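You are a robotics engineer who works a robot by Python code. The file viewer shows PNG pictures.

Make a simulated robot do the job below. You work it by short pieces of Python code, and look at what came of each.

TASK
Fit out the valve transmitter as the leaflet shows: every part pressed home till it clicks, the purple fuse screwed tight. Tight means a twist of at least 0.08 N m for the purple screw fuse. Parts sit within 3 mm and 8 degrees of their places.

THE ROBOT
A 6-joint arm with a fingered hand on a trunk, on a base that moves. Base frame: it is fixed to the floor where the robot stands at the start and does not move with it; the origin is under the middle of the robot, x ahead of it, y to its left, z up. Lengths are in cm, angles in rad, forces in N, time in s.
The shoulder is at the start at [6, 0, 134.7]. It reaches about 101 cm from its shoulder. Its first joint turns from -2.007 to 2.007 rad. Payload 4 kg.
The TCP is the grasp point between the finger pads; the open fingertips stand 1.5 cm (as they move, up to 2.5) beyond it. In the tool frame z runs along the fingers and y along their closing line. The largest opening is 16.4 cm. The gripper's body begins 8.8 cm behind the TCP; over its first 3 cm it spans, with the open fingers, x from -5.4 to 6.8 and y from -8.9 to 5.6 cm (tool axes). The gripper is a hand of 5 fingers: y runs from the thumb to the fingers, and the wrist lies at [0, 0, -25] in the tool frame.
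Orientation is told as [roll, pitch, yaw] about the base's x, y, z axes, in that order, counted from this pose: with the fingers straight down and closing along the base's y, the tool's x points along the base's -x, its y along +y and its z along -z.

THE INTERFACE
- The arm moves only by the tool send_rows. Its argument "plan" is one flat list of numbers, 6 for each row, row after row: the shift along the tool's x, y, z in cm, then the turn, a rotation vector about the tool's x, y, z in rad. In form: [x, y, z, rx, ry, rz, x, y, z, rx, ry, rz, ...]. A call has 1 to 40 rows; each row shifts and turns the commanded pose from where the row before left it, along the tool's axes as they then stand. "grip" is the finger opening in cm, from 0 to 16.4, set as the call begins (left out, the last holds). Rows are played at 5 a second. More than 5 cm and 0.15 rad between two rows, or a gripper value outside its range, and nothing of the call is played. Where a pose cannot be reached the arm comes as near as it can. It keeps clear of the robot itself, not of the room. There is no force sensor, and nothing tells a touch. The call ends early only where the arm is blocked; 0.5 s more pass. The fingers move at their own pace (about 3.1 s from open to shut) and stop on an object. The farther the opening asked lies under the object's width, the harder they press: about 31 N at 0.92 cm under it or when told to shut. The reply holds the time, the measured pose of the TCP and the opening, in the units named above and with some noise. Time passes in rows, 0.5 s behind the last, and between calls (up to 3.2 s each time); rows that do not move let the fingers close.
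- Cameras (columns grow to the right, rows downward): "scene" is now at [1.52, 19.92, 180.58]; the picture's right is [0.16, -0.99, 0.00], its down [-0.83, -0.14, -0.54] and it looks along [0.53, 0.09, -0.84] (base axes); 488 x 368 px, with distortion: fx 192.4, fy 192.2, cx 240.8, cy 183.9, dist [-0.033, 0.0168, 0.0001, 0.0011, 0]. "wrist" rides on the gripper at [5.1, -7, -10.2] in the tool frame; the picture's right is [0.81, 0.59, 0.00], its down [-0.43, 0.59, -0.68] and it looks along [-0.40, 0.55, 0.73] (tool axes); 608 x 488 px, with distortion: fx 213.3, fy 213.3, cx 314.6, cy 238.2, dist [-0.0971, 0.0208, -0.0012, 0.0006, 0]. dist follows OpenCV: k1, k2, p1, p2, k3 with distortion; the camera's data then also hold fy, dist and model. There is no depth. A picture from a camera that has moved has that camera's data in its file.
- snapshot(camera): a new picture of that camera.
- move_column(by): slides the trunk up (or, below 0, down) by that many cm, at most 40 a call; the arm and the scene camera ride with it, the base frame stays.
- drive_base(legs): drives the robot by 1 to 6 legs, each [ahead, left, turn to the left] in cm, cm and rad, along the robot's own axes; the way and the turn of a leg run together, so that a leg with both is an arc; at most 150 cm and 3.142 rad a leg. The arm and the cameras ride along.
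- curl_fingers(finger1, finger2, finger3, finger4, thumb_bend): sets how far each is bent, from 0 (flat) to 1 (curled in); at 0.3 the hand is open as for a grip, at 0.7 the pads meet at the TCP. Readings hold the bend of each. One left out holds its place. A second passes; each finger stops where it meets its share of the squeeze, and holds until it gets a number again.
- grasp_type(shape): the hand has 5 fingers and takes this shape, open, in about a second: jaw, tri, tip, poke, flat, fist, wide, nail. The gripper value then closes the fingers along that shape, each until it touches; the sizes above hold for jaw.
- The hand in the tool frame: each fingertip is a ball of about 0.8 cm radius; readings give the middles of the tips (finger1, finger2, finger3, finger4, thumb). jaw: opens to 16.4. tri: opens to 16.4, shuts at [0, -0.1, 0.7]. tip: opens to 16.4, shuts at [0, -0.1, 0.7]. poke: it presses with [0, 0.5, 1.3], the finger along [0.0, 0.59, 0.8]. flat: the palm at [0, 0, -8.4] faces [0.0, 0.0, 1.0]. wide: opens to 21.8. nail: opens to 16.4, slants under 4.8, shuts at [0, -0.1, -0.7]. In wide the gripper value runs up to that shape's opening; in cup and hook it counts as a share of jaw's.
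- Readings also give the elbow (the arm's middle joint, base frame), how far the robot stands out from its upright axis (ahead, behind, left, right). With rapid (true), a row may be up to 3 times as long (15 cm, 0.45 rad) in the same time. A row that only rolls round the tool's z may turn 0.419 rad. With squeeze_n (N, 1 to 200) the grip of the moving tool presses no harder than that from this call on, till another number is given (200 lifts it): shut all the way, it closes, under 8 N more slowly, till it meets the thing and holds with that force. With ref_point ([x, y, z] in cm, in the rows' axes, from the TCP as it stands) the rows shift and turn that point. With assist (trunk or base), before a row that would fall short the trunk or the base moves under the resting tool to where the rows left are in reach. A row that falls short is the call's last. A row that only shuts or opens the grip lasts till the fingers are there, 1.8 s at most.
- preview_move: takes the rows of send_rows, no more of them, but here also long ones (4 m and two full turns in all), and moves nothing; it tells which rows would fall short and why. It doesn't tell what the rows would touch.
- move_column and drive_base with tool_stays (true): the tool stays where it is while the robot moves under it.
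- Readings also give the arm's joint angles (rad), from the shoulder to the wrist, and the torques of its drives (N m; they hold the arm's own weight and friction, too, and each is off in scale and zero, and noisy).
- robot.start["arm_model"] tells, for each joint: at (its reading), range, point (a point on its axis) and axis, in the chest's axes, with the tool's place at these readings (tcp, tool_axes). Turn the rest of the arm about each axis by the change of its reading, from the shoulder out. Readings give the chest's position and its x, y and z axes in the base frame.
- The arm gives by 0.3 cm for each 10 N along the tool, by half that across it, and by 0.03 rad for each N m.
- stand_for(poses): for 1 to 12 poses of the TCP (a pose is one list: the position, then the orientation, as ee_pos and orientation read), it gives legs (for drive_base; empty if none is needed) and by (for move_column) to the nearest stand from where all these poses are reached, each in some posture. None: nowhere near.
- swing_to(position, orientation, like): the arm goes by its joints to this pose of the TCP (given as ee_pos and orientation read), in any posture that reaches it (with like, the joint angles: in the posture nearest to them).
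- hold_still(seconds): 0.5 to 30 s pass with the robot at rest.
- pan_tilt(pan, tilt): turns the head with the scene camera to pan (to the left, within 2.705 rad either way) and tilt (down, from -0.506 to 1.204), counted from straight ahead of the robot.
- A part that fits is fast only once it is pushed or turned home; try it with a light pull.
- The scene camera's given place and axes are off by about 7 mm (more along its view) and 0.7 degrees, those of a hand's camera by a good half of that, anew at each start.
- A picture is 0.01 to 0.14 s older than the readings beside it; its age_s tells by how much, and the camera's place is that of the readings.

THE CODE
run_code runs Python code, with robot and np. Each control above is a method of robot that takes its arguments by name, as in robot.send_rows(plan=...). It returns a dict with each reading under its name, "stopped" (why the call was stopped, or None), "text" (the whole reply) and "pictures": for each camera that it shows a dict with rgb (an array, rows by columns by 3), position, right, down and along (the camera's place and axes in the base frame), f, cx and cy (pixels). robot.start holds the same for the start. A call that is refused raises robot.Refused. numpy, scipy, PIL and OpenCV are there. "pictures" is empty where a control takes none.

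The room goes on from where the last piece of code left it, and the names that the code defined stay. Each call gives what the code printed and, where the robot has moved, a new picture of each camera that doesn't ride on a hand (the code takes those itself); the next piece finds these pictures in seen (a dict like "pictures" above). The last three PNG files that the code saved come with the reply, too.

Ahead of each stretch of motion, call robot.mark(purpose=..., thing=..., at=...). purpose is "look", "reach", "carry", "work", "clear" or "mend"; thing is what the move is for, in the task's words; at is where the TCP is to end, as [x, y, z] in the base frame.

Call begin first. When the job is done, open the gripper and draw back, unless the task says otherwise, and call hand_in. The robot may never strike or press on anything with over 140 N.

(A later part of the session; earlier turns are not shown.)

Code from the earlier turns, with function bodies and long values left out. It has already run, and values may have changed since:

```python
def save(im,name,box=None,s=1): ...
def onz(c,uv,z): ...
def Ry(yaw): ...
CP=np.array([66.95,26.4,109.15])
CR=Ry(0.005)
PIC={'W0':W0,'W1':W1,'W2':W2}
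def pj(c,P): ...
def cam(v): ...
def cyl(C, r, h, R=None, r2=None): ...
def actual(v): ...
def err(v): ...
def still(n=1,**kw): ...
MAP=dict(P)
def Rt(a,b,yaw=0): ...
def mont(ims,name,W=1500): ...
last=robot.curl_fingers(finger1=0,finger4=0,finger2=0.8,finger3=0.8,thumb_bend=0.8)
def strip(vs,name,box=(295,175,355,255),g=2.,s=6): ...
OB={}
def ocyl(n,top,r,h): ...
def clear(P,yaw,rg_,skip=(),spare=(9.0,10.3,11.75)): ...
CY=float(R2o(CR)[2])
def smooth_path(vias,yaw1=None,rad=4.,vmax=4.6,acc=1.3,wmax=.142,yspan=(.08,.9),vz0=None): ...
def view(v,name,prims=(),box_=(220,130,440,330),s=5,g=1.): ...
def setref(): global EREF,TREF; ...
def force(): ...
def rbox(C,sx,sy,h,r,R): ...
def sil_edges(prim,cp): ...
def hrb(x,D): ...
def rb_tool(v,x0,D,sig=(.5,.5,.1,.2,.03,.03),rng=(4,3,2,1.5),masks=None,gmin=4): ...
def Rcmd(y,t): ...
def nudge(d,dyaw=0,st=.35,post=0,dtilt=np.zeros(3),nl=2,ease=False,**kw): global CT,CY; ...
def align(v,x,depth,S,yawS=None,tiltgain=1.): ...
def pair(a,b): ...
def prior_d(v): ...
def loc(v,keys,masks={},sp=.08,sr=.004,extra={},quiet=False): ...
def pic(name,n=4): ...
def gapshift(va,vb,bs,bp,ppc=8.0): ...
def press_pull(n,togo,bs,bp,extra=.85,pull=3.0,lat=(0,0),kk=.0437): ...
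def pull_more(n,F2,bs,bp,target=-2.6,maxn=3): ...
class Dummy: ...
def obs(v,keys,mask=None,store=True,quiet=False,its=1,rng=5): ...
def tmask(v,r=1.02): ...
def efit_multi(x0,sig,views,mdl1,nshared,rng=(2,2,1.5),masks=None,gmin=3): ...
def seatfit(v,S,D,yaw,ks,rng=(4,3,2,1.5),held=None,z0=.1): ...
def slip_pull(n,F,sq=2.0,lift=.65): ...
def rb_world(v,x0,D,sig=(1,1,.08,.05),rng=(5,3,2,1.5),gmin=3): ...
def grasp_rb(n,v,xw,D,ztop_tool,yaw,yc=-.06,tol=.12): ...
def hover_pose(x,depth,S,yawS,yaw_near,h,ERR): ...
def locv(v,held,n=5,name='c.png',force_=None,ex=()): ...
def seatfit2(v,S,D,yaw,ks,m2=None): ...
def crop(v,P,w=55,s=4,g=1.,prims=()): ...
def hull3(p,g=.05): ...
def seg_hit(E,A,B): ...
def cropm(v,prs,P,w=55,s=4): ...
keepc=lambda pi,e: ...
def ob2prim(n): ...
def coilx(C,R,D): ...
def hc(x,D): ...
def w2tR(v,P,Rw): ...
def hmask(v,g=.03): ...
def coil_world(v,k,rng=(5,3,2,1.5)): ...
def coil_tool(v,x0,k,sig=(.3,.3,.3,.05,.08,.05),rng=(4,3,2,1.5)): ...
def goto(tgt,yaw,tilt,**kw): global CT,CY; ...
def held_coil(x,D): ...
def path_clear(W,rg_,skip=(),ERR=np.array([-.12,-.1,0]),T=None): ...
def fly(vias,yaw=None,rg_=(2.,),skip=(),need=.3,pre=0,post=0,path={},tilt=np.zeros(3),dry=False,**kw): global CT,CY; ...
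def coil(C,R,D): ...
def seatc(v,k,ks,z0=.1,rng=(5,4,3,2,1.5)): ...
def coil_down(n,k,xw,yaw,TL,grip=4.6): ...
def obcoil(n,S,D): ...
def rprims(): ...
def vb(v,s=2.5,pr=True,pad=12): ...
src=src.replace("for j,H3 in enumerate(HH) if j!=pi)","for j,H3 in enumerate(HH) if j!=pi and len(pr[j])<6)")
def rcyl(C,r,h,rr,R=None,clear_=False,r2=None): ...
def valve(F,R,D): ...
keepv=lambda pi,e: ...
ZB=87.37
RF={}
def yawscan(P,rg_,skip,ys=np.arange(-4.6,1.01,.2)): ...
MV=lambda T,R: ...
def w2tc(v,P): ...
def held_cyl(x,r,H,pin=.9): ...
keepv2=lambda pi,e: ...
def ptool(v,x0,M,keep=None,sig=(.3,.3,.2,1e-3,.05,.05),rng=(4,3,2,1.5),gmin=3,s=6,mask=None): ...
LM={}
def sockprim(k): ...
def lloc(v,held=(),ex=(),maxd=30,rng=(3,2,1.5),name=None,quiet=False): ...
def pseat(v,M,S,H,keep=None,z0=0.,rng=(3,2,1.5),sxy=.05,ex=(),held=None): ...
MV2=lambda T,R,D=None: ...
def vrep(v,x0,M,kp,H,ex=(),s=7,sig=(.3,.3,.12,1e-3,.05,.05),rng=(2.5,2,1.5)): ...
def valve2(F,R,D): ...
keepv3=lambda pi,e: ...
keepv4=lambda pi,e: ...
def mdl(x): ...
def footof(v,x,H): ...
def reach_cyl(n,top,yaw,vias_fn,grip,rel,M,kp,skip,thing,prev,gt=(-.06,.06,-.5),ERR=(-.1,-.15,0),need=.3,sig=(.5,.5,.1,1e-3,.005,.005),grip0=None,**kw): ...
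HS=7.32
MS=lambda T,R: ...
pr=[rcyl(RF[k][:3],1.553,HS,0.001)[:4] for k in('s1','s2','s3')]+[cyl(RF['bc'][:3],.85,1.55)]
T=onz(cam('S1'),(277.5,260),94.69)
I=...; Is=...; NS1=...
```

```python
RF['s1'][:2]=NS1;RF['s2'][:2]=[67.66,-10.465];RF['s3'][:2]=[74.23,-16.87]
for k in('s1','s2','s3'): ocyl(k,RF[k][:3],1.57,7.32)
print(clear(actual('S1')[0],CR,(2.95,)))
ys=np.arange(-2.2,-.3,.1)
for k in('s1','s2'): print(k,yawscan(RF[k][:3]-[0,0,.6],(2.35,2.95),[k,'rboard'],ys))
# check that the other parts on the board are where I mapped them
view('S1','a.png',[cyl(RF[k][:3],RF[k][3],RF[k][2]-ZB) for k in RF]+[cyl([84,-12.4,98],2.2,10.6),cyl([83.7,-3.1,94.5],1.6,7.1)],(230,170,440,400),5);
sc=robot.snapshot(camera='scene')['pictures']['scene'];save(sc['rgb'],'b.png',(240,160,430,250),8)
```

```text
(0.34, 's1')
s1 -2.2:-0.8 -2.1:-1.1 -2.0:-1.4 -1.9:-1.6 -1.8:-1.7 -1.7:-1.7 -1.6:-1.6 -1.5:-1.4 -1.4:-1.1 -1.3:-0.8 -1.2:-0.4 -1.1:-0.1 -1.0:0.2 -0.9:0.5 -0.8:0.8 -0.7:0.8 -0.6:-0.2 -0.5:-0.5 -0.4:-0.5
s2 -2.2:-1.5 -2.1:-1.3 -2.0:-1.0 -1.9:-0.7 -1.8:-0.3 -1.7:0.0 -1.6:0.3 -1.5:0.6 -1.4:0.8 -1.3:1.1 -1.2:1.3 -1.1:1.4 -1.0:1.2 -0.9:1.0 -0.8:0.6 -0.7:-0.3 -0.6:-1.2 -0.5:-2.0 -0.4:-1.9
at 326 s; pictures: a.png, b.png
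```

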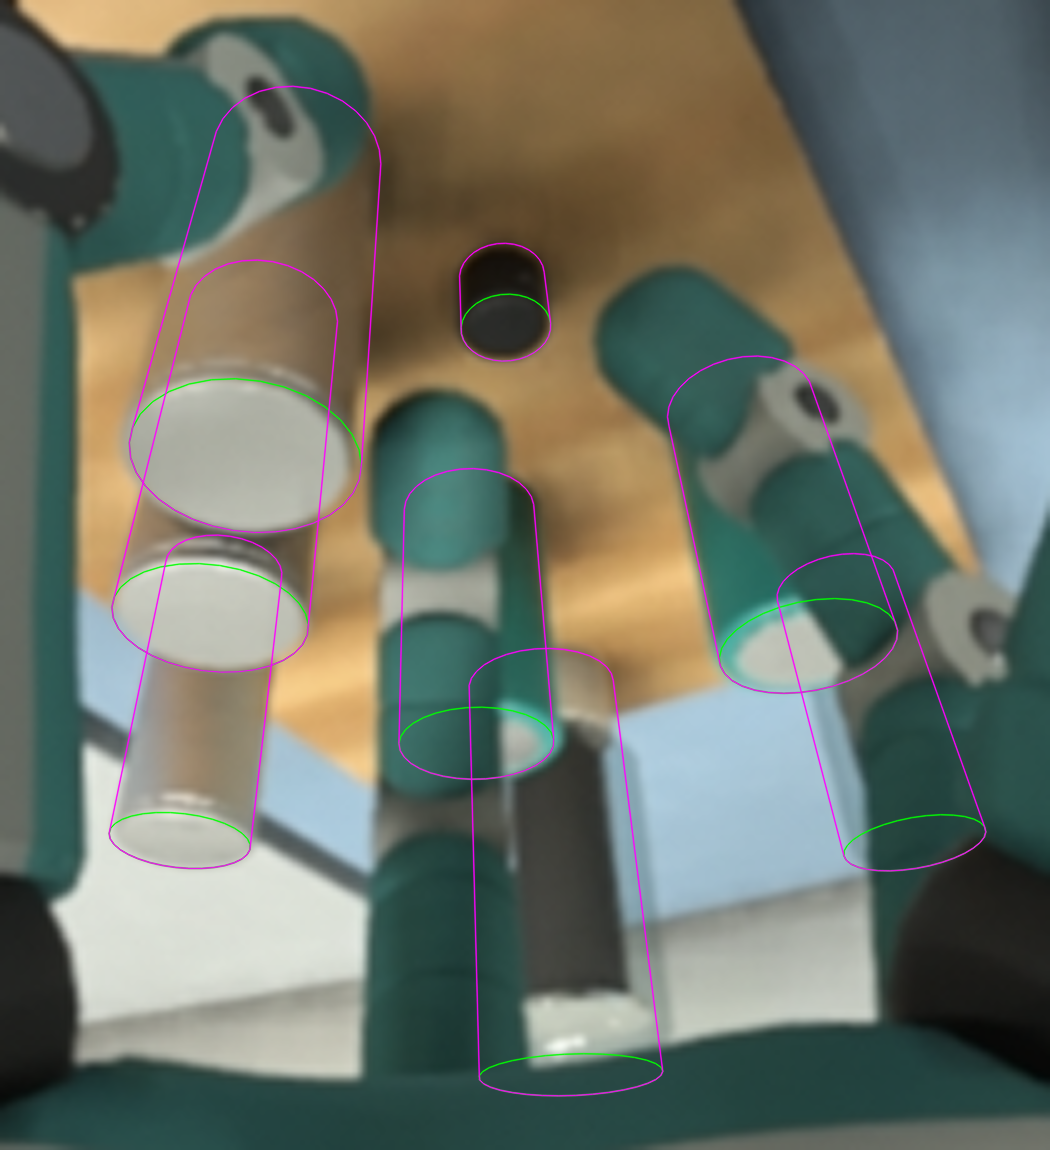

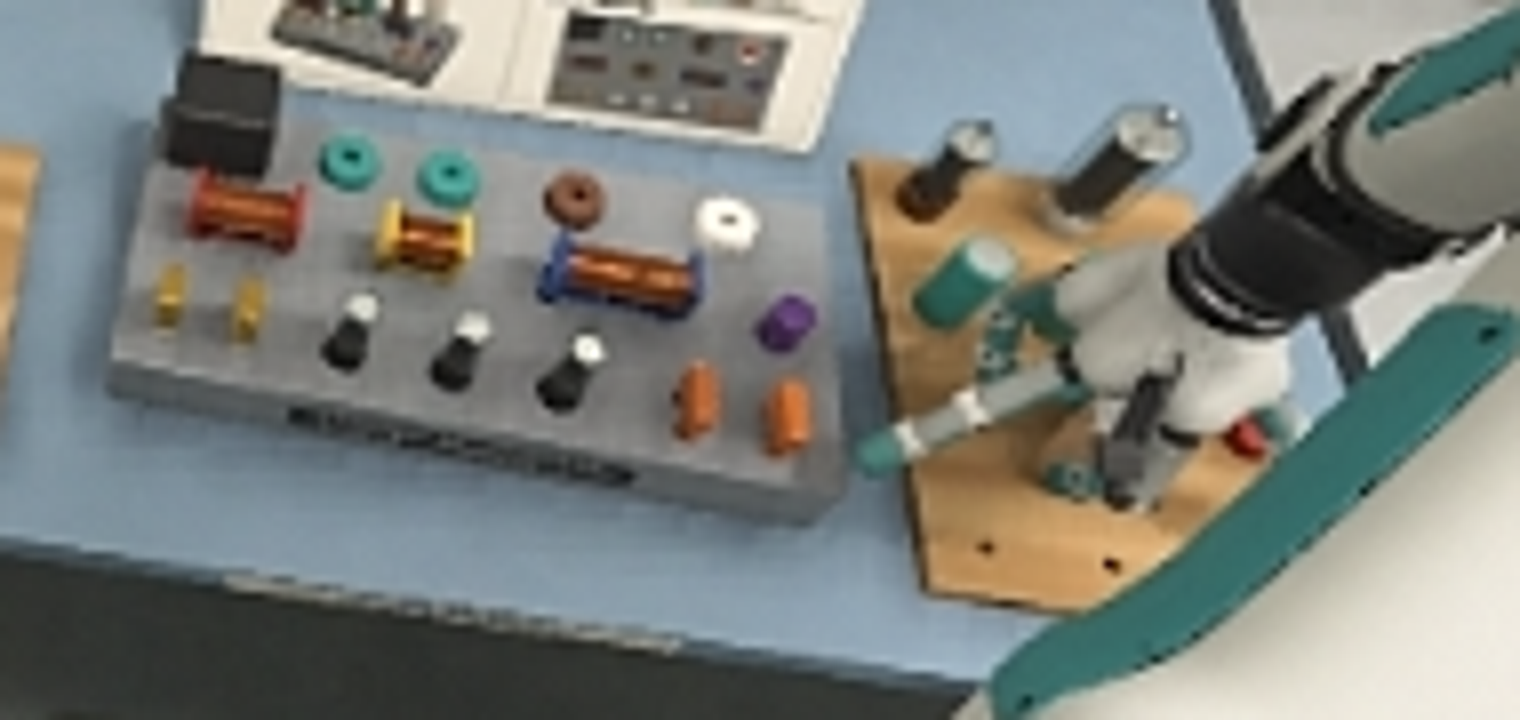

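```python
def pworld(v,top,M,kp=None,sig=(.5,.5,.08),rng=(5,4,3,2,1.5),gmin=3):
    x,e,I=efit3(lambda x:M(x,np.eye(3)),top,sig,[cam(v)],masks=[hmask(v)],rng=rng,keep=kp,s=5,gmin=gmin);print(v,'world',x,'moved',x-top,e);return x,I
GT=np.array([-.06,.04,-.6]);yaw=-1.2;Pg=RF['s2'][:3]-Ry(yaw)@GT
robot.mark(purpose='mend',thing='shield can',at=[float(a) for a in Pg])
fly([CP+[0,.1,4],Pg+[0,.1,4],Pg+[0,.1,3.2]],yaw,rg_=(2.95,),need=.15,path=dict(rad=2,yspan=(.25,.95)))
pic('S2');xw,I=pworld('S2',RF['s2'][:3],MS);x_,I2=pworld('S2',RF['s1'][:3],MS);mont(I+I2,'a.png');save(PIC['S2']['rgb'],'b.png',(200,100,440,310),4)
```

```text
rows 7 clearance (0.21, 's1', 0)
t 328.0 cmd [ 67.601 -10.324  97.3  ] err [-0.061 -0.036  0.05 ] rot err [ 0.001  0.004 -0.002] grip 4.25 
S2 world [ 67.64  -10.627  94.729] moved [-0.02  -0.162  0.029] (0.13, 65)
S2 world [64.87  -7.886 94.729] moved [-0.029 -0.333  0.043] (0.14, 95)
at 328 s; pictures: scene, a.png, b.png
```

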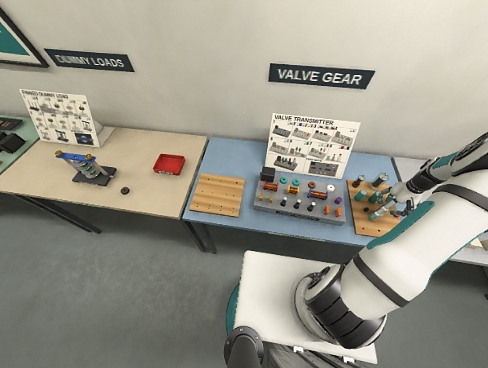

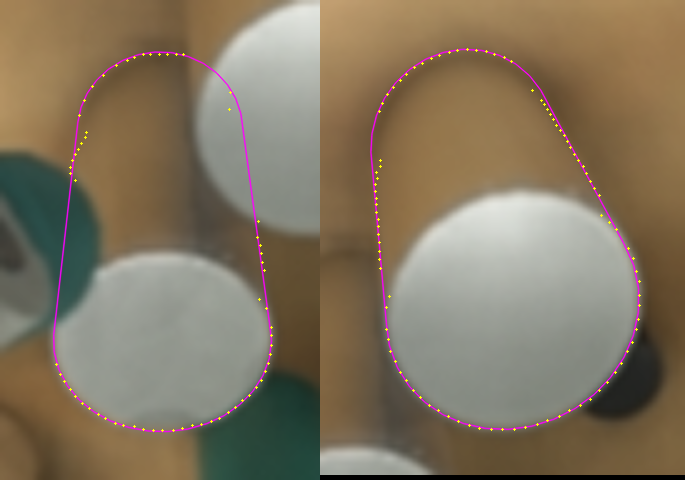

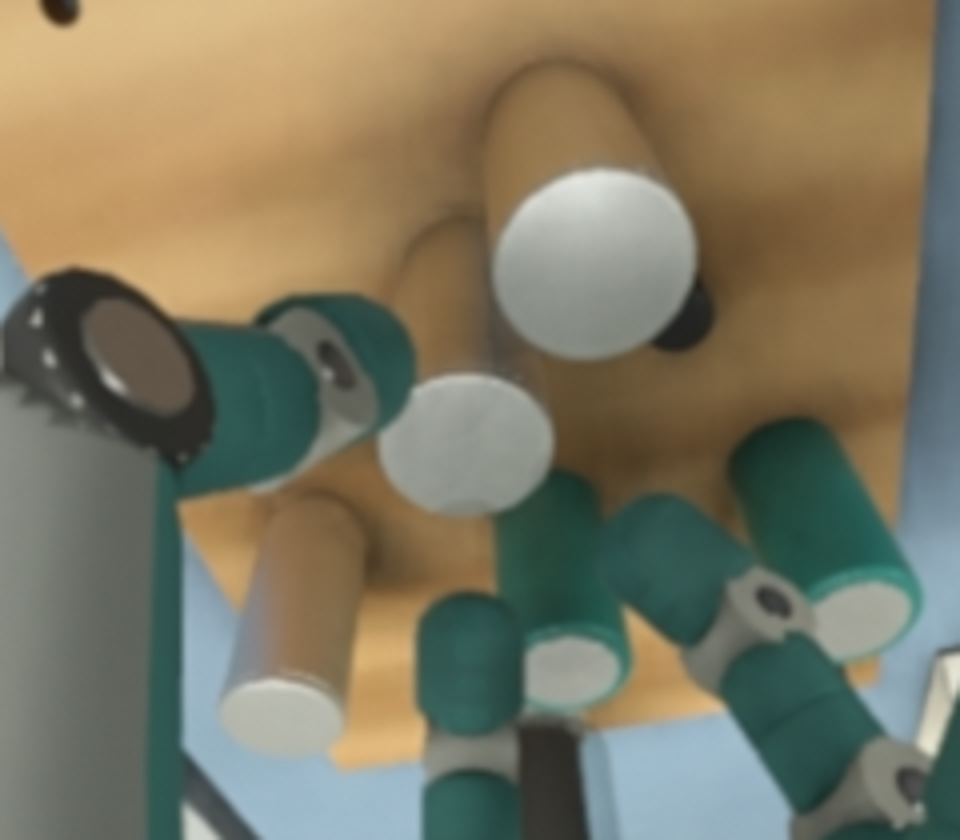

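```python
def MS2(T,R,D=None):
    r,H,rt,dz=DS if D is None else D;return [rcyl(T,r,H,.1,R),cyl(np.array(T)-R[:,2]*dz,rt,.001,R)+(0,1)]
keeps=lambda pi,e: pi==0 or e[0]==e[2]=='t'
src=src.replace("for j,H3 in enumerate(HH) if j!=pi and len(pr[j])<6)","for j,H3 in enumerate(HH) if j!=pi and len(pr[j])<6 and not(len(p)>5 and p[4]==0))");exec(src)
DS=[1.553,7.32,1.5,.02]
x,e,I=efit3(lambda x:MS2(x[:3],np.eye(3),[x[3],x[2]-ZB,x[4],.02]),[64.87,-7.85,94.7,1.553,1.5],[.3,.3,.05,.03,.08],[cam('S2'),cam('S1')],masks=[hmask('S2'),hmask('S1')],rng=(3,2,1.5),keep=keeps,vs=.12,s=5);print(x,e);DS=[x[3],x[2]-ZB,x[4],.02];HS=DS[1]
xw,I0=pworld('S2',xw,MS2,keeps)
def descend(n,v,xw,M,kp,gt,yaw=None,**kw):
    yaw=CY if yaw is None else yaw;goto(xw-Ry(yaw)@gt-err(v)*[1,1,.7],yaw,np.zeros(3),**kw);pic(n)
    return ptool(n,w2tc(n,xw),M,kp,sig=(.5,.5,.08,1e-3,.005,.005),rng=(5,4,3,2,1.5),mask=tmask(n,1.1))
robot.mark(purpose='reach',thing='shield can',at=[float(a) for a in Pg])
x2,I2=descend('S3','S2',xw,MS2,keeps,GT);mont(I+I0+I2,'a.png')
```

```text
[64.854 -7.769 94.698  1.564  1.546] (0.13, 285)
S2 world [ 67.622 -10.619  94.714] moved [-0.017  0.008 -0.015] (0.12, 115)
t 329.3 cmd [ 67.644 -10.497  94.123] err [-0.164 -0.383 -0.003] rot err [ 0.001  0.004 -0.002] grip 4.25 
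S3 in hand [ 0.179  0.095 -0.564  0.    -0.003 -0.004] (0.11, 148)
at 329 s; pictures: scene, a.png
```

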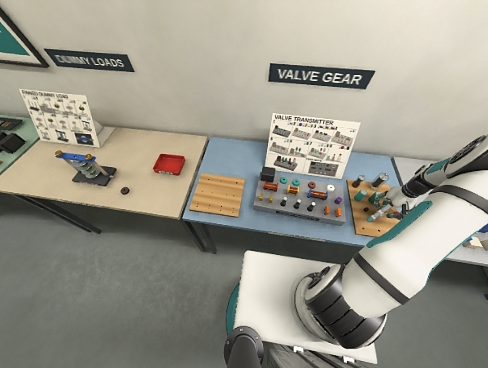

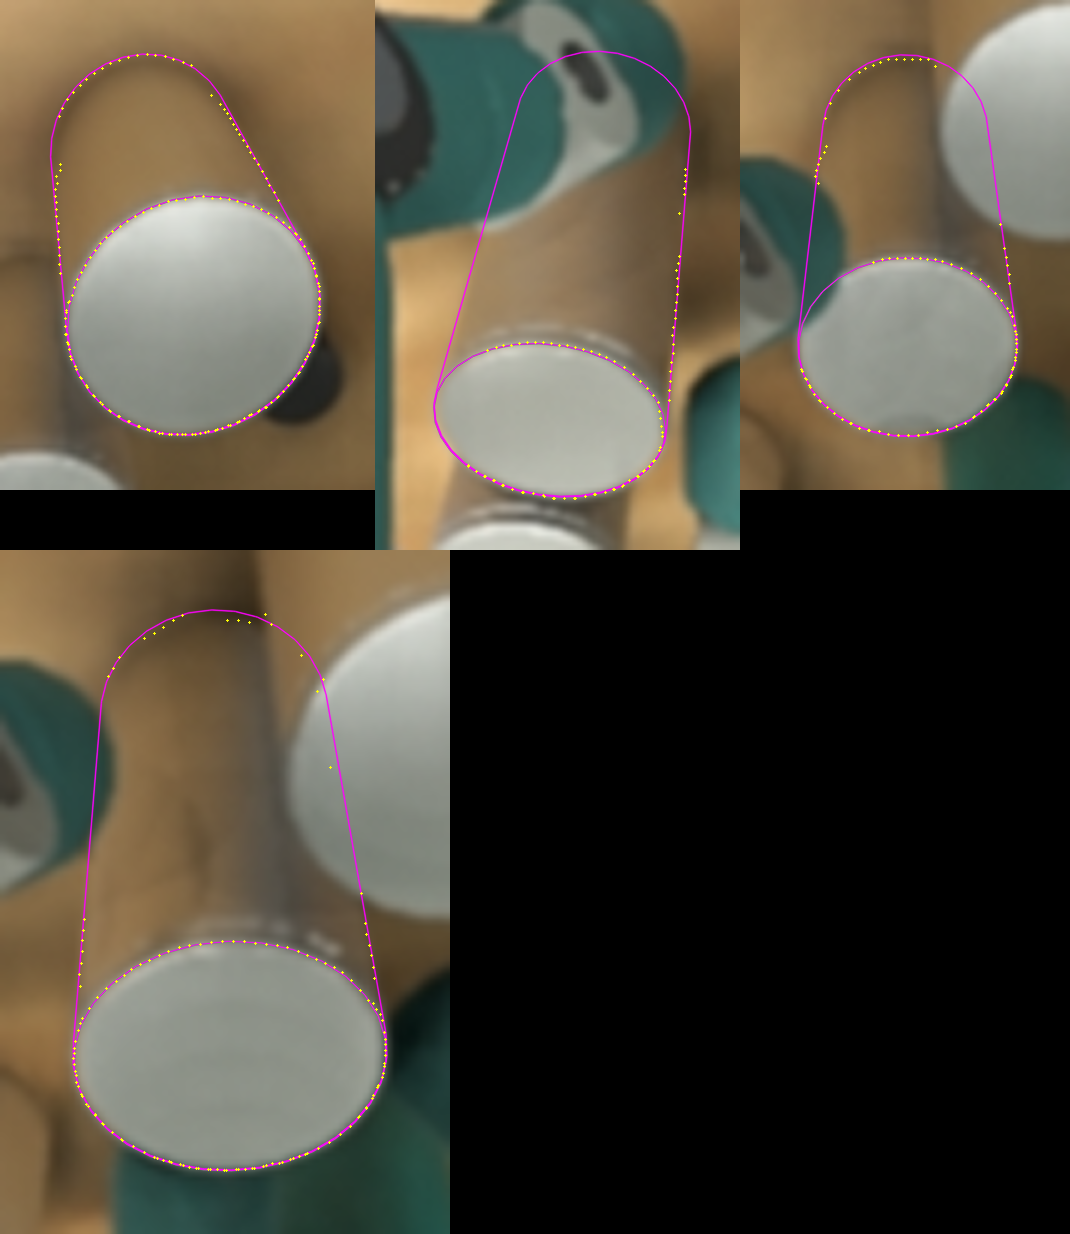

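```python
e_=np.r_[(x2[:3]-GT)[:2],0]*.9;nudge(CR@e_)
r=still(2,grip=0,squeeze_n=200);print(r['fingertips']);pic('S4')
x3,I=ptool('S4',x2-np.r_[e_,0,0,0],MS2,keeps,sig=(.3,.3,.08,1e-3,.04,.04),s=7);mont(I,'a.png')
ZC=91.72;S=np.r_[MAP['k3'][:2],ZC];del OB['s2'];HELD=held_cyl(x3,1.56,HS,pin=0)
tgt,yw,tl=hover_pose(x3,HS,S,None,-1.6,97.95+.7-ZC,np.array([-.15,-.15,0]));print(tgt,yw,tl)
vias=[CP+[0,0,12.5],[64,10,107.8],tgt+[0,-3,1.8],tgt+[0,0,1.3],tgt]
W=fly(vias,yw,rg_=(2.35,),skip=['rboard'],tilt=tl,dry=True)
```

```text
t 329.7 cmd [ 67.612 -10.279  94.123] err [-0.062 -0.161 -0.013] rot err [ 0.001  0.004 -0.002] grip 4.25 
t 331.4 cmd [ 67.612 -10.279  94.123] err [-0.072 -0.161  0.037] rot err [ 0.001  0.004 -0.002] grip 2.81 
[[9.89, -3.25, 0.0], [1.26, 1.54, 0.62], [-1.25, 1.74, 0.62], [-10.05, -3.19, -0.12], [0.0, -1.85, 0.52]]
S4 in hand [-0.158 -0.03  -0.731  0.    -0.001  0.003] (0.15, 140)
[ 64.168  35.042 105.247] -1.6 [-0.    -0.002  0.   ]
rows 17 clearance (0.1, 'held-p_k3', 16)
at 331 s; pictures: scene, a.png
```

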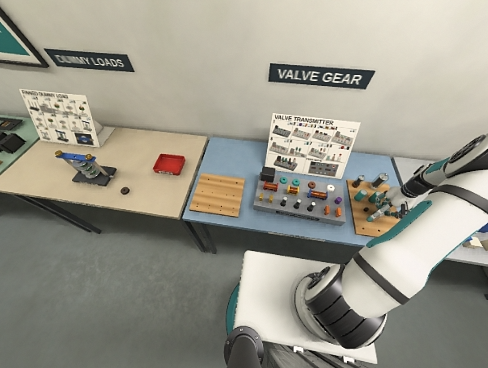

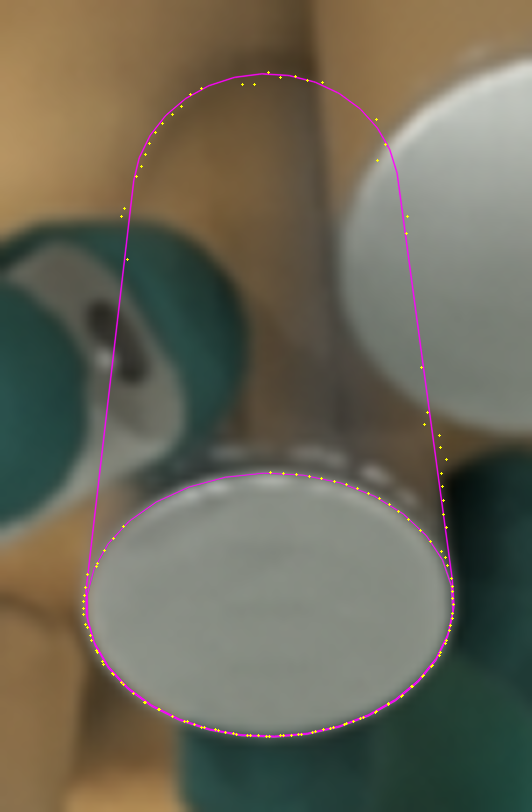

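```python
def held_cyl(x,r,H,pin=.9):
    R=Rt(x[4],x[5],0);P=np.array([[0,0,-h,r] for h in np.linspace(r,H-r,8)]+[[r*.7*np.cos(a),r*.7*np.sin(a),-H+r*.3,r*.3] for a in np.arange(8)*np.pi/4]+([[0,0,-H-pin+.4,.4]] if pin else []));P[:,:3]=P[:,:3]@R.T+x[:3];return P
HELD=held_cyl(x3,1.56,HS,pin=0)
robot.mark(purpose='carry',thing='shield can',at=[float(a) for a in tgt])
fly(vias,yw,rg_=(2.35,),skip=['rboard'],tilt=tl)
pic('S5');setref();x4,I2=vrep('S5',x3,MS2,keeps,HS,sig=(.3,.3,.06,1e-3,.04,.04),rng=(3,2,1.5));mont(I2,'a.png');lloc('S5',MS2(x4[:3],Rt(x4[4],x4[5]))[:1],name='c.png',maxd=38);d,dy,dt=align('S5',x4,HS,S)
```

```text
rows 17 clearance (0.69, 'held-p_k3', 16)
t 335.8 cmd [ 64.168  35.042 105.247] err [ 0.002 -0.202  0.333] rot err [0.    0.007 0.002] grip 2.8 
S5 in hand [-0.168 -0.055 -0.753  0.    -0.004  0.006] (0.16, 168)
    up [-0.001 -0.012  1.   ] top [ 0.127  0.09  14.487] foot [0.134 0.176 7.158] hand z 105.45
lloc S5 [ 0.003 -0.001  0.003 -0.021  0.066 -0.021] (0.31, 395)
to go [-0.102 -0.109 -7.182] dyaw 0 dtilt [-0.011  0.002  0.   ]
at 336 s; pictures: scene, a.png, c.png
```

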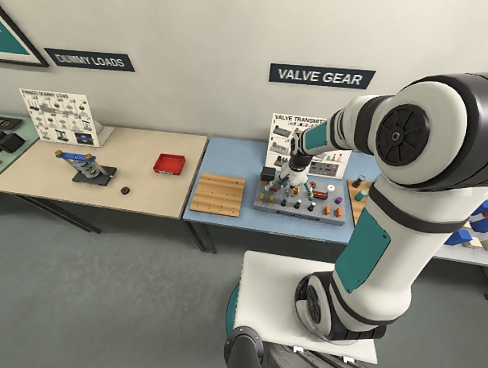

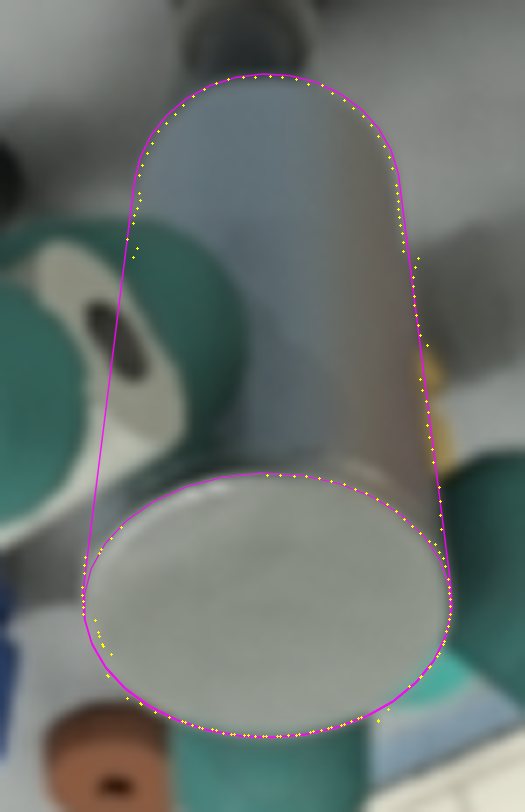

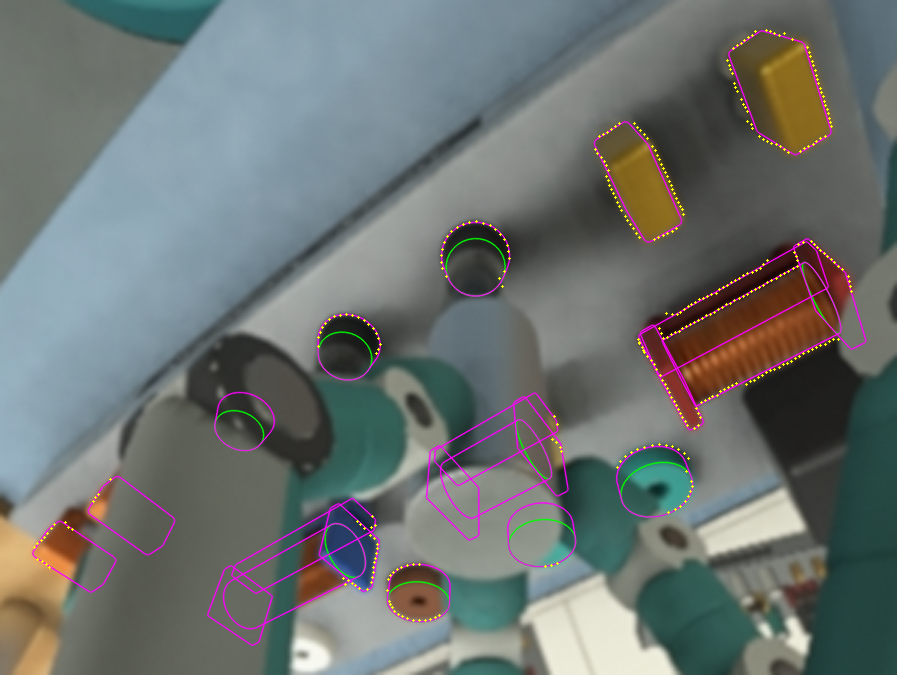

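```python
robot.mark(purpose='work',thing='shield can',at=[float(a) for a in CP+d])
nudge(d+[0,0,1.5],0,dtilt=dt,st=.7,ease=True,nl=1);F=force();pic('S6');x5,I=vrep('S6',x4,MS2,keeps,HS,['k3'],sig=(.3,.3,.06,1e-3,.04,.04),rng=(3,2,1.5));mont(I,'a.png');strip(['S5','S6'],'b.png',(285,130,355,270),2,6)
```

```text
t 338.2 cmd [64.066 34.932 99.565] err [-0.036 -0.252  0.225] rot err [-0.003  0.     0.001] grip 2.81 
  force on hand [0.9 0.2 0.3] lag [-0.038 -0.051 -0.108] tq [-0.32, -15.78, 0.15, -5.36, 0.12, -0.11, 0.17]
S6 in hand [-0.169 -0.059 -0.757  0.    -0.002  0.008] (0.13, 172)
    up [-0.002  0.001  1.   ] top [-0.052 -0.13   8.77 ] foot [-0.04  -0.139  1.442] hand z 99.73
at 338 s; pictures: scene, a.png, b.png
```

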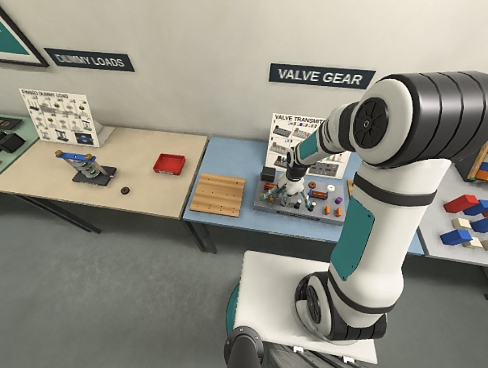

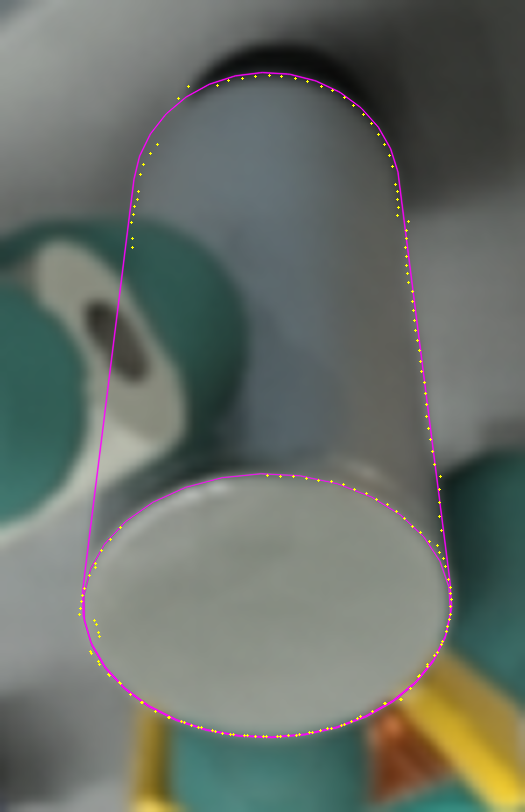

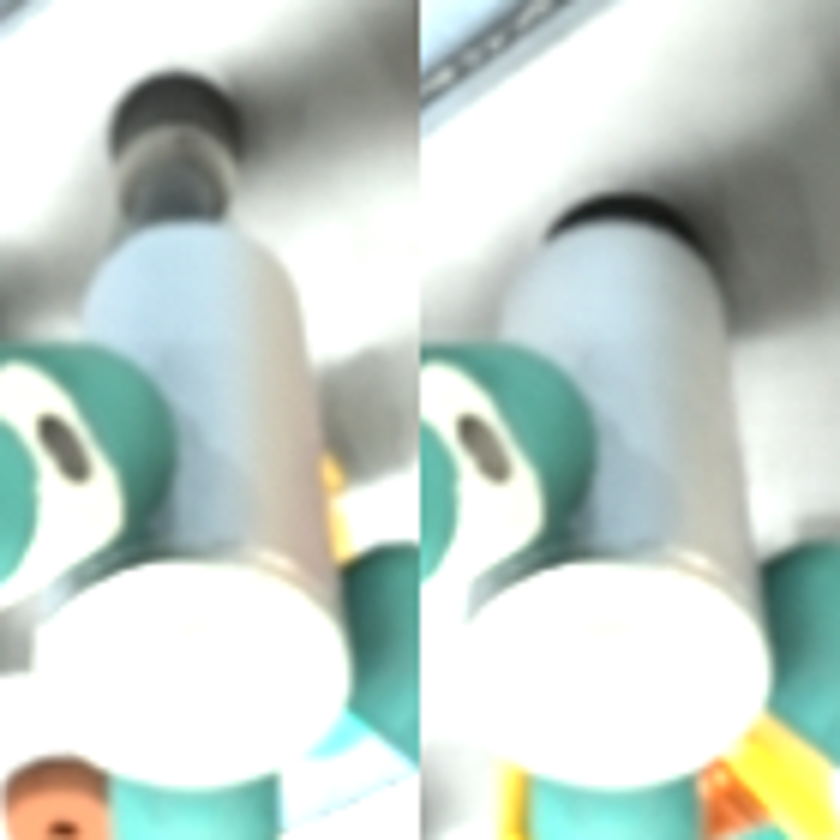

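```python
nudge([.03,.12,-1.6],st=.4,ease=True,nl=1);F=force();pic('S7');x6,I=vrep('S7',x5,MS2,keeps,HS,['k3'],sig=(.3,.3,.1,1e-3,.04,.04),rng=(3,2,1.5));mont(I,'a.png');strip(['S6','S7'],'b.png',(285,130,355,270),2,6)
```

```text
t 339.4 cmd [64.096 35.052 97.965] err [-0.056 -0.212  0.325] rot err [-0.003  0.     0.001] grip 2.86 
  force on hand [-0.6  0.5  6. ] lag [-0.058 -0.011 -0.008] tq [-0.64, -13.35, -0.49, -5.1, -0.02, -0.43, 0.37]
S7 in hand [-0.19  -0.075 -0.764  0.    -0.005  0.007] (0.13, 177)
    up [-0.004  0.003  1.   ] top [-0.042  0.016  7.388] foot [-0.015 -0.005  0.06 ] hand z 98.34
at 339 s; pictures: scene, a.png, b.png
```

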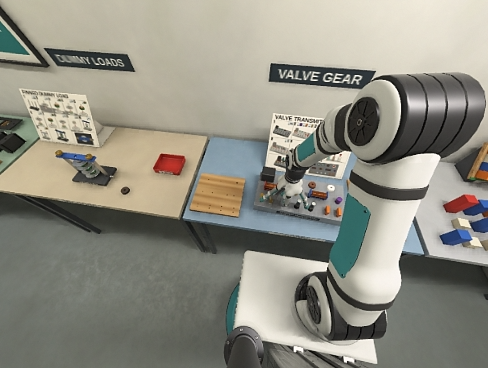

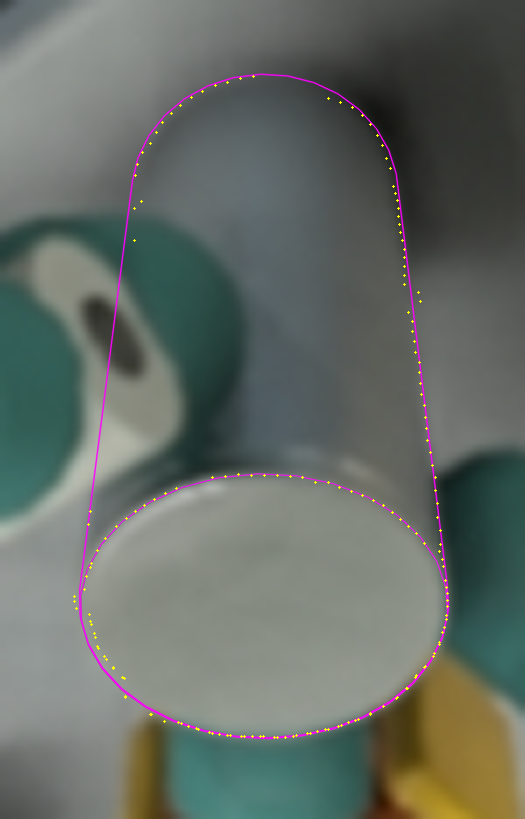

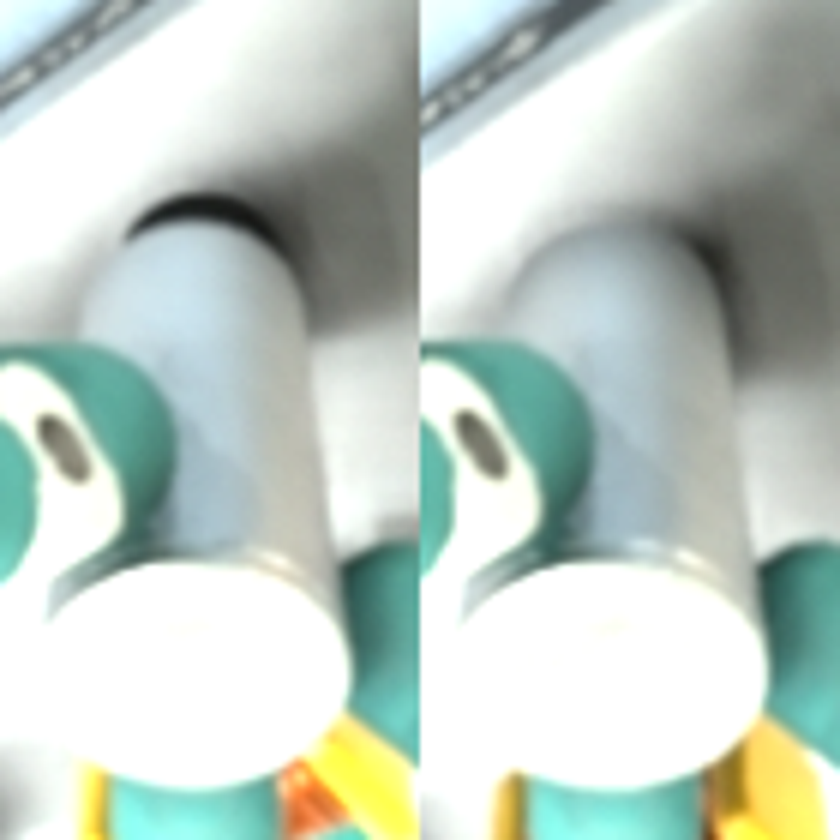

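```python
nudge([-.03,0,-.8],st=.27,post=1);F=force();pic('S8');x7,I=vrep('S8',x6,MS2,keeps,HS,['k3'],sig=(.3,.3,.15,1e-3,.02,.02),rng=(3,2,1.5))
if F[2]>19:
    slip_pull('S9',F,sq=2.0,lift=.7)
    xa,I1=vrep('S9a',x7,MS2,keeps,HS,['k3'],sig=(.3,.3,.2,1e-3,.02,.02),rng=(3,2,1.5));xb,I2=vrep('S9b',xa+[0,0,.25,0,0,0],MS2,keeps,HS,['k3'],sig=(.15,.15,.3,1e-3,.02,.02),rng=(5,4,3,2,1.5));I+=I1+I2
mont(I,'a.png',1700)
```

```text
t 340.2 cmd [64.066 35.052 97.165] err [-0.016 -0.112  0.955] rot err [-0.002 -0.003  0.001] grip 3.08 
  force on hand [-0.6  3.3 21.1] lag [-0.018  0.089  0.622] tq [0.57, -7.77, -0.32, -0.96, -0.31, -0.36, 0.2]
S8 in hand [-0.217 -0.112 -0.932  0.    -0.001  0.007] (0.13, 183)
    up [-0.004  0.003  1.   ] top [-0.037 -0.011  7.302] foot [-0.009 -0.034 -0.026] hand z 98.09
t 341.7 cmd [64.066 35.052 97.81 ] err [ 0.034 -0.122  0.33 ] rot err [-0.002  0.001 -0.   ] grip 2.88 
  force on hand [-0.1  2.1  3.7] lag [ 0.032  0.079 -0.003] tq [-0.03, -14.02, -0.34, -5.16, -0.2, -0.22, 0.3]
t 343.2 cmd [64.066 35.052 98.51 ] err [-0.086 -0.152  0.11 ] rot err [-0.001  0.002  0.001] grip 2.72 
  force on hand [ 0.8  1.  -2.8] lag [-0.088  0.049 -0.223] tq [0.14, -16.42, -0.01, -6.3, 0.03, -0.04, 0.19]
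[[10.8, -3.55, -0.59], [1.27, 1.71, 0.74], [-1.39, 1.8, 0.6], [-10.53, -3.3, -0.42], [0.08, -2.2, 0.74]]
S9a in hand [-0.19  -0.164 -0.947  0.    -0.006  0.007] (0.12, 180)
    up [-0.005  0.004  1.   ] top [-0.058  0.008  7.329] foot [-0.021 -0.02   0.   ] hand z 98.1
S9b in hand [-0.13  -0.092 -0.534  0.    -0.005  0.006] (0.14, 176)
    up [-0.002  0.003  1.   ] top [-0.096  0.069  7.386] foot [-0.08   0.045  0.058] hand z 98.57
at 343 s; pictures: scene, a.png
```

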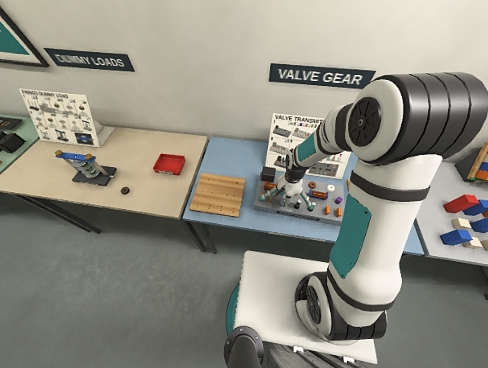

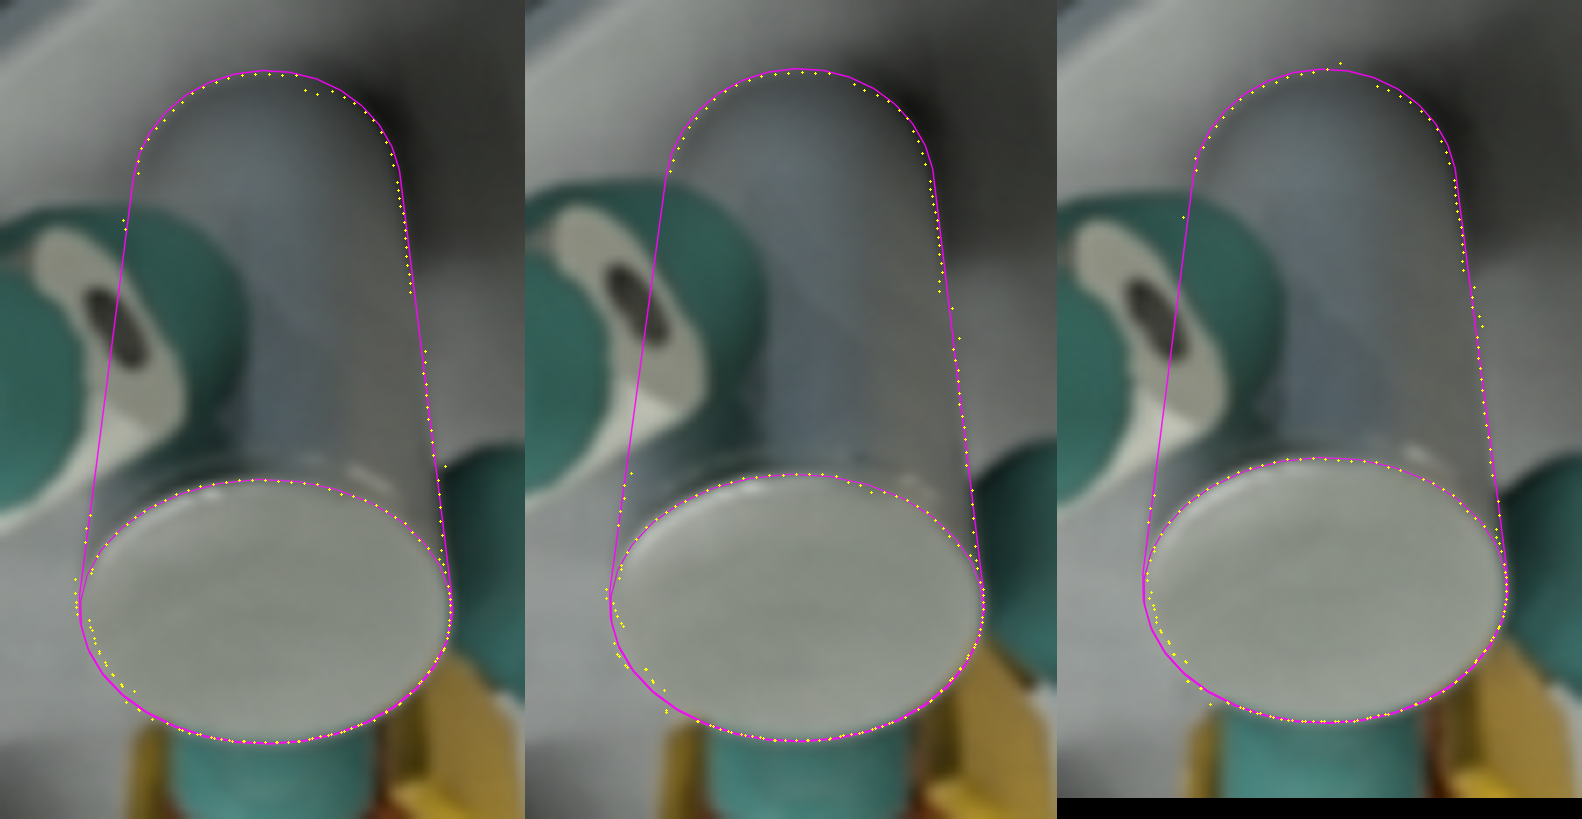

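```python
def done_shield(k):
    global HELD
    HELD=None;ocyl('p_'+k,np.r_[MAP[k][:2],99.05],1.57,7.3);LM[k]=[cyl(np.r_[MAP[k][:2],ZC+HS-.02],1.546,.001)+(0,1)]
def go_hover(n,rel,top,yaw,vias_fn,grip,M,kp,skip,thing,prev,gt,h=3.3,need=.3,sig=(.5,.5,.08),**kw):
    Pg=np.array(top)-Ry(yaw)@np.array(gt);Ph=Pg+[.08,.15,h];vias=vias_fn(Ph);rg=(grip/2+.8,)
    W=smooth_path(vias,yaw,**kw.get('path',{}));cl=path_clear(W,rg,skip);assert cl[0]>=need-.1,cl
    robot.mark(purpose='clear',thing=prev,at=[float(a) for a in vias[0]])
    still(1,grip=grip,squeeze_n=200);pic(rel)
    robot.mark(purpose='reach',thing=thing,at=[float(a) for a in Pg])
    fly(vias,yaw,rg_=rg,skip=skip,need=need,**kw)
    pic(n);return pworld(n,np.array(top),M,kp,sig=sig)
done_shield('k3');RF['s1'][:2]=[64.86,-7.75];ocyl('s1',RF['s1'][:3],1.57,7.32);GT=np.array([-.12,0,-.6])
print(yawscan(RF['s1'][:3]-[0,0,.6],(2.35,2.95),['s1','rboard'],np.arange(-1.9,-1.1,.1)))
xw,I=go_hover('T1','S10',RF['s1'][:3],-1.5,lambda Ph:[CP+[0,0,4],[63.5,12,102.3],Ph+[0,1.5,2.8],Ph],4.3,MS2,keeps,['p_k3'],'shield can','shield can',GT)
mont(I,'a.png');save(PIC['T1']['rgb'],'b.png',(150,80,490,380),3)
```

```text
-1.9:3.0 -1.8:3.1 -1.7:3.2 -1.6:3.4 -1.5:3.7 -1.4:3.8 -1.3:3.9 -1.2:4.0
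t 344.9 cmd [64.066 35.052 98.51 ] err [-0.186 -0.202  0.06 ] rot err [-0.001  0.002  0.001] grip 4.38 
rows 15 clearance (1.45, 's1', 14)
t 349.1 cmd [64.932 -7.48  97.386] err [-0.232 -0.09   0.154] rot err [-0.     0.003 -0.   ] grip 4.39 
T1 world [64.835 -7.71  94.669] moved [-0.025  0.04  -0.017] (0.18, 136)
at 349 s; pictures: scene, a.png, b.png
```

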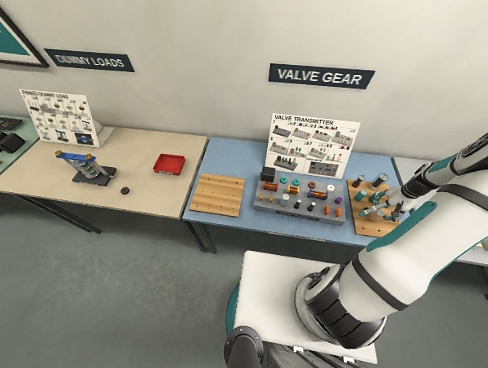

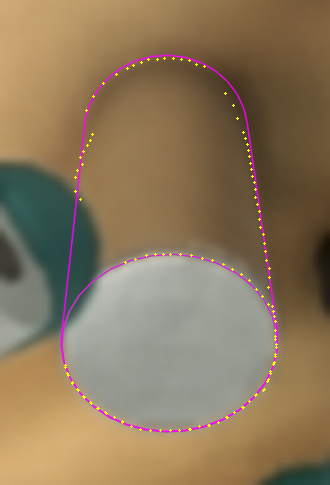

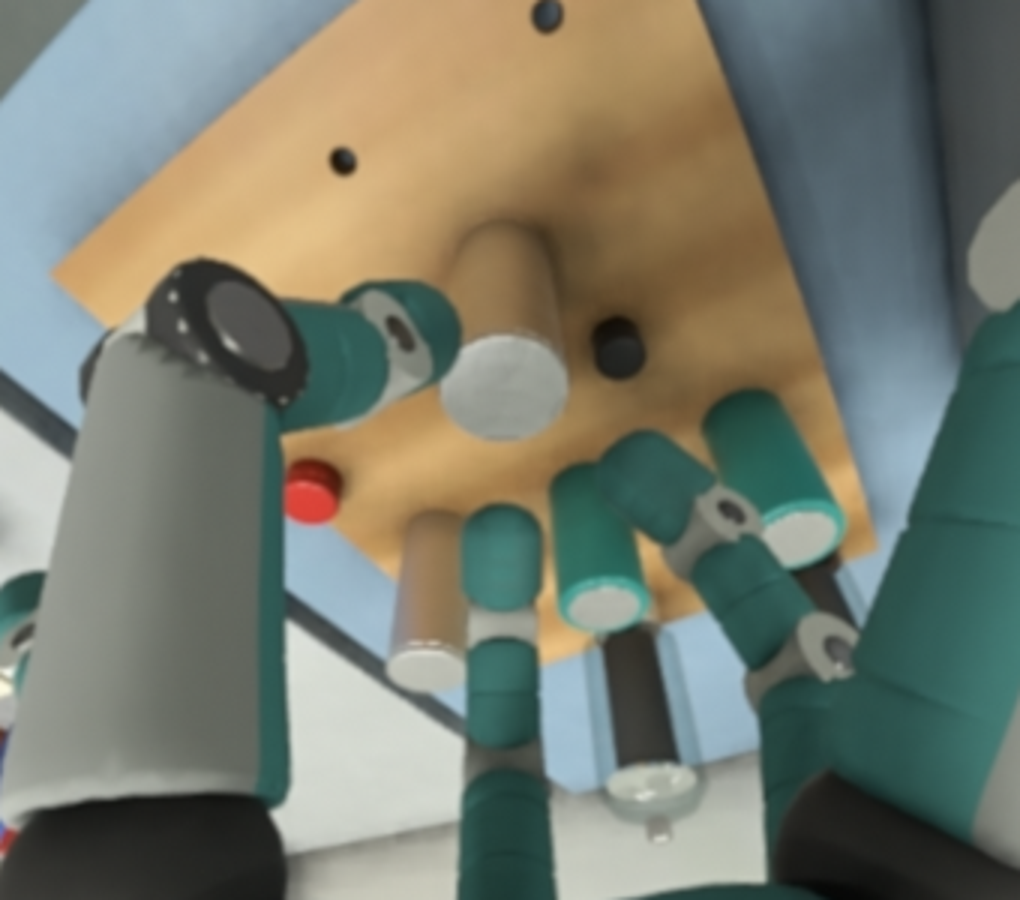

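```python
def descend(n,v,xw,M,kp,gt,yaw=None,sig=(.5,.5,.08,1e-3,.005,.005),**kw):
    yaw=CY if yaw is None else yaw;e=.5*err(v)+.5*np.array([-.1,-.18,.05]);goto(xw-Ry(yaw)@gt-e,yaw,np.zeros(3),**kw);pic(n)
    return ptool(n,w2tc(n,xw),M,kp,sig=sig,rng=(5,4,3,2,1.5),mask=tmask(n,1.1))
def close_on(n,x2,gt,M,kp,tol=.16):
    e_=np.r_[(x2[:3]-gt)[:2],0];assert np.abs(e_).max()<.5
    if np.linalg.norm(e_)>tol: nudge(CR@e_*.85)
    else: e_*=0
    r=still(2,grip=0,squeeze_n=200);print(r['fingertips']);pic(n)
    return ptool(n,x2-np.r_[e_,0,0,0],M,kp,sig=(.3,.3,.08,1e-3,.04,.04),s=6)
def carry_shield(n,src_,k,x3,yaw,mid):
    global S,HELD
    S=np.r_[MAP[k][:2],ZC];del OB[src_];HELD=held_cyl(x3,1.56,HS,pin=0)
    tgt,yw,tl=hover_pose(x3,HS,S,None,yaw,97.95+.6-ZC,np.array([-.05,-.15,.1]))
    robot.mark(purpose='carry',thing='shield can',at=[float(a) for a in tgt])
    fly([CP+[0,0,12.5],mid,tgt+[0,-3,1.8],tgt+[0,0,1.3],tgt],yw,rg_=(2.35,),skip=['rboard'],tilt=tl)
    pic(n);setref();x4,I=vrep(n,x3,MS2,keeps,HS,sig=(.3,.3,.06,1e-3,.04,.04),rng=(3,2,1.5),s=5);lloc(n,MS2(x4[:3],Rt(x4[4],x4[5]))[:1],name='c.png',maxd=38);return x4,I
x2,I=descend('T2','T1',xw,MS2,keeps,GT);x3,I2=close_on('T3',x2,GT,MS2,keeps)
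assert last['grip_width']>2.3 and np.abs(x3[4:]).max()<.08
x4,I3=carry_shield('T4','s1','k2',x3,-1.55,[64,8,107.6]);d,dy,dt=align('T4',x4,HS,S);mont(I+I2+I3,'a.png')
```

```text
t 350.3 cmd [64.977 -7.47  93.991] err [-0.137 -0.29   0.169] rot err [0.001 0.003 0.   ] grip 4.39 
T2 in hand [-0.174  0.026 -0.571 -0.    -0.004 -0.006] (0.14, 177)
t 352.2 cmd [64.977 -7.47  93.991] err [-0.137 -0.3    0.189] rot err [-0.     0.003 -0.   ] grip 2.93 
[[9.8, -3.24, 0.14], [1.21, 1.57, 0.54], [-1.21, 1.59, 0.61], [-9.71, -3.19, 0.1], [0.01, -1.86, 0.5]]
T3 in hand [ 0.007 -0.091 -0.682 -0.    -0.009 -0.023] (0.14, 160)
rows 15 clearance (0.49, 'held-p_k2', 14)
t 356.3 cmd [ 63.809  28.71  105.096] err [-0.129 -0.12   0.284] rot err [-0.     0.003 -0.002] grip 2.91 
T4 in hand [ 0.03  -0.124 -0.734 -0.    -0.01  -0.021] (0.12, 166)
    up [ 0.002 -0.006  1.   ] top [-0.016  0.037 14.337] foot [-0.031  0.082  7.008] hand z 105.32
lloc T4 [ 0.     0.001  0.002  0.062  0.024 -0.026] (0.22, 478)
to go [ 0.035 -0.041 -7.016] dyaw 0 dtilt [-0.006 -0.001  0.   ]
at 356 s; pictures: scene, c.png, a.png
```

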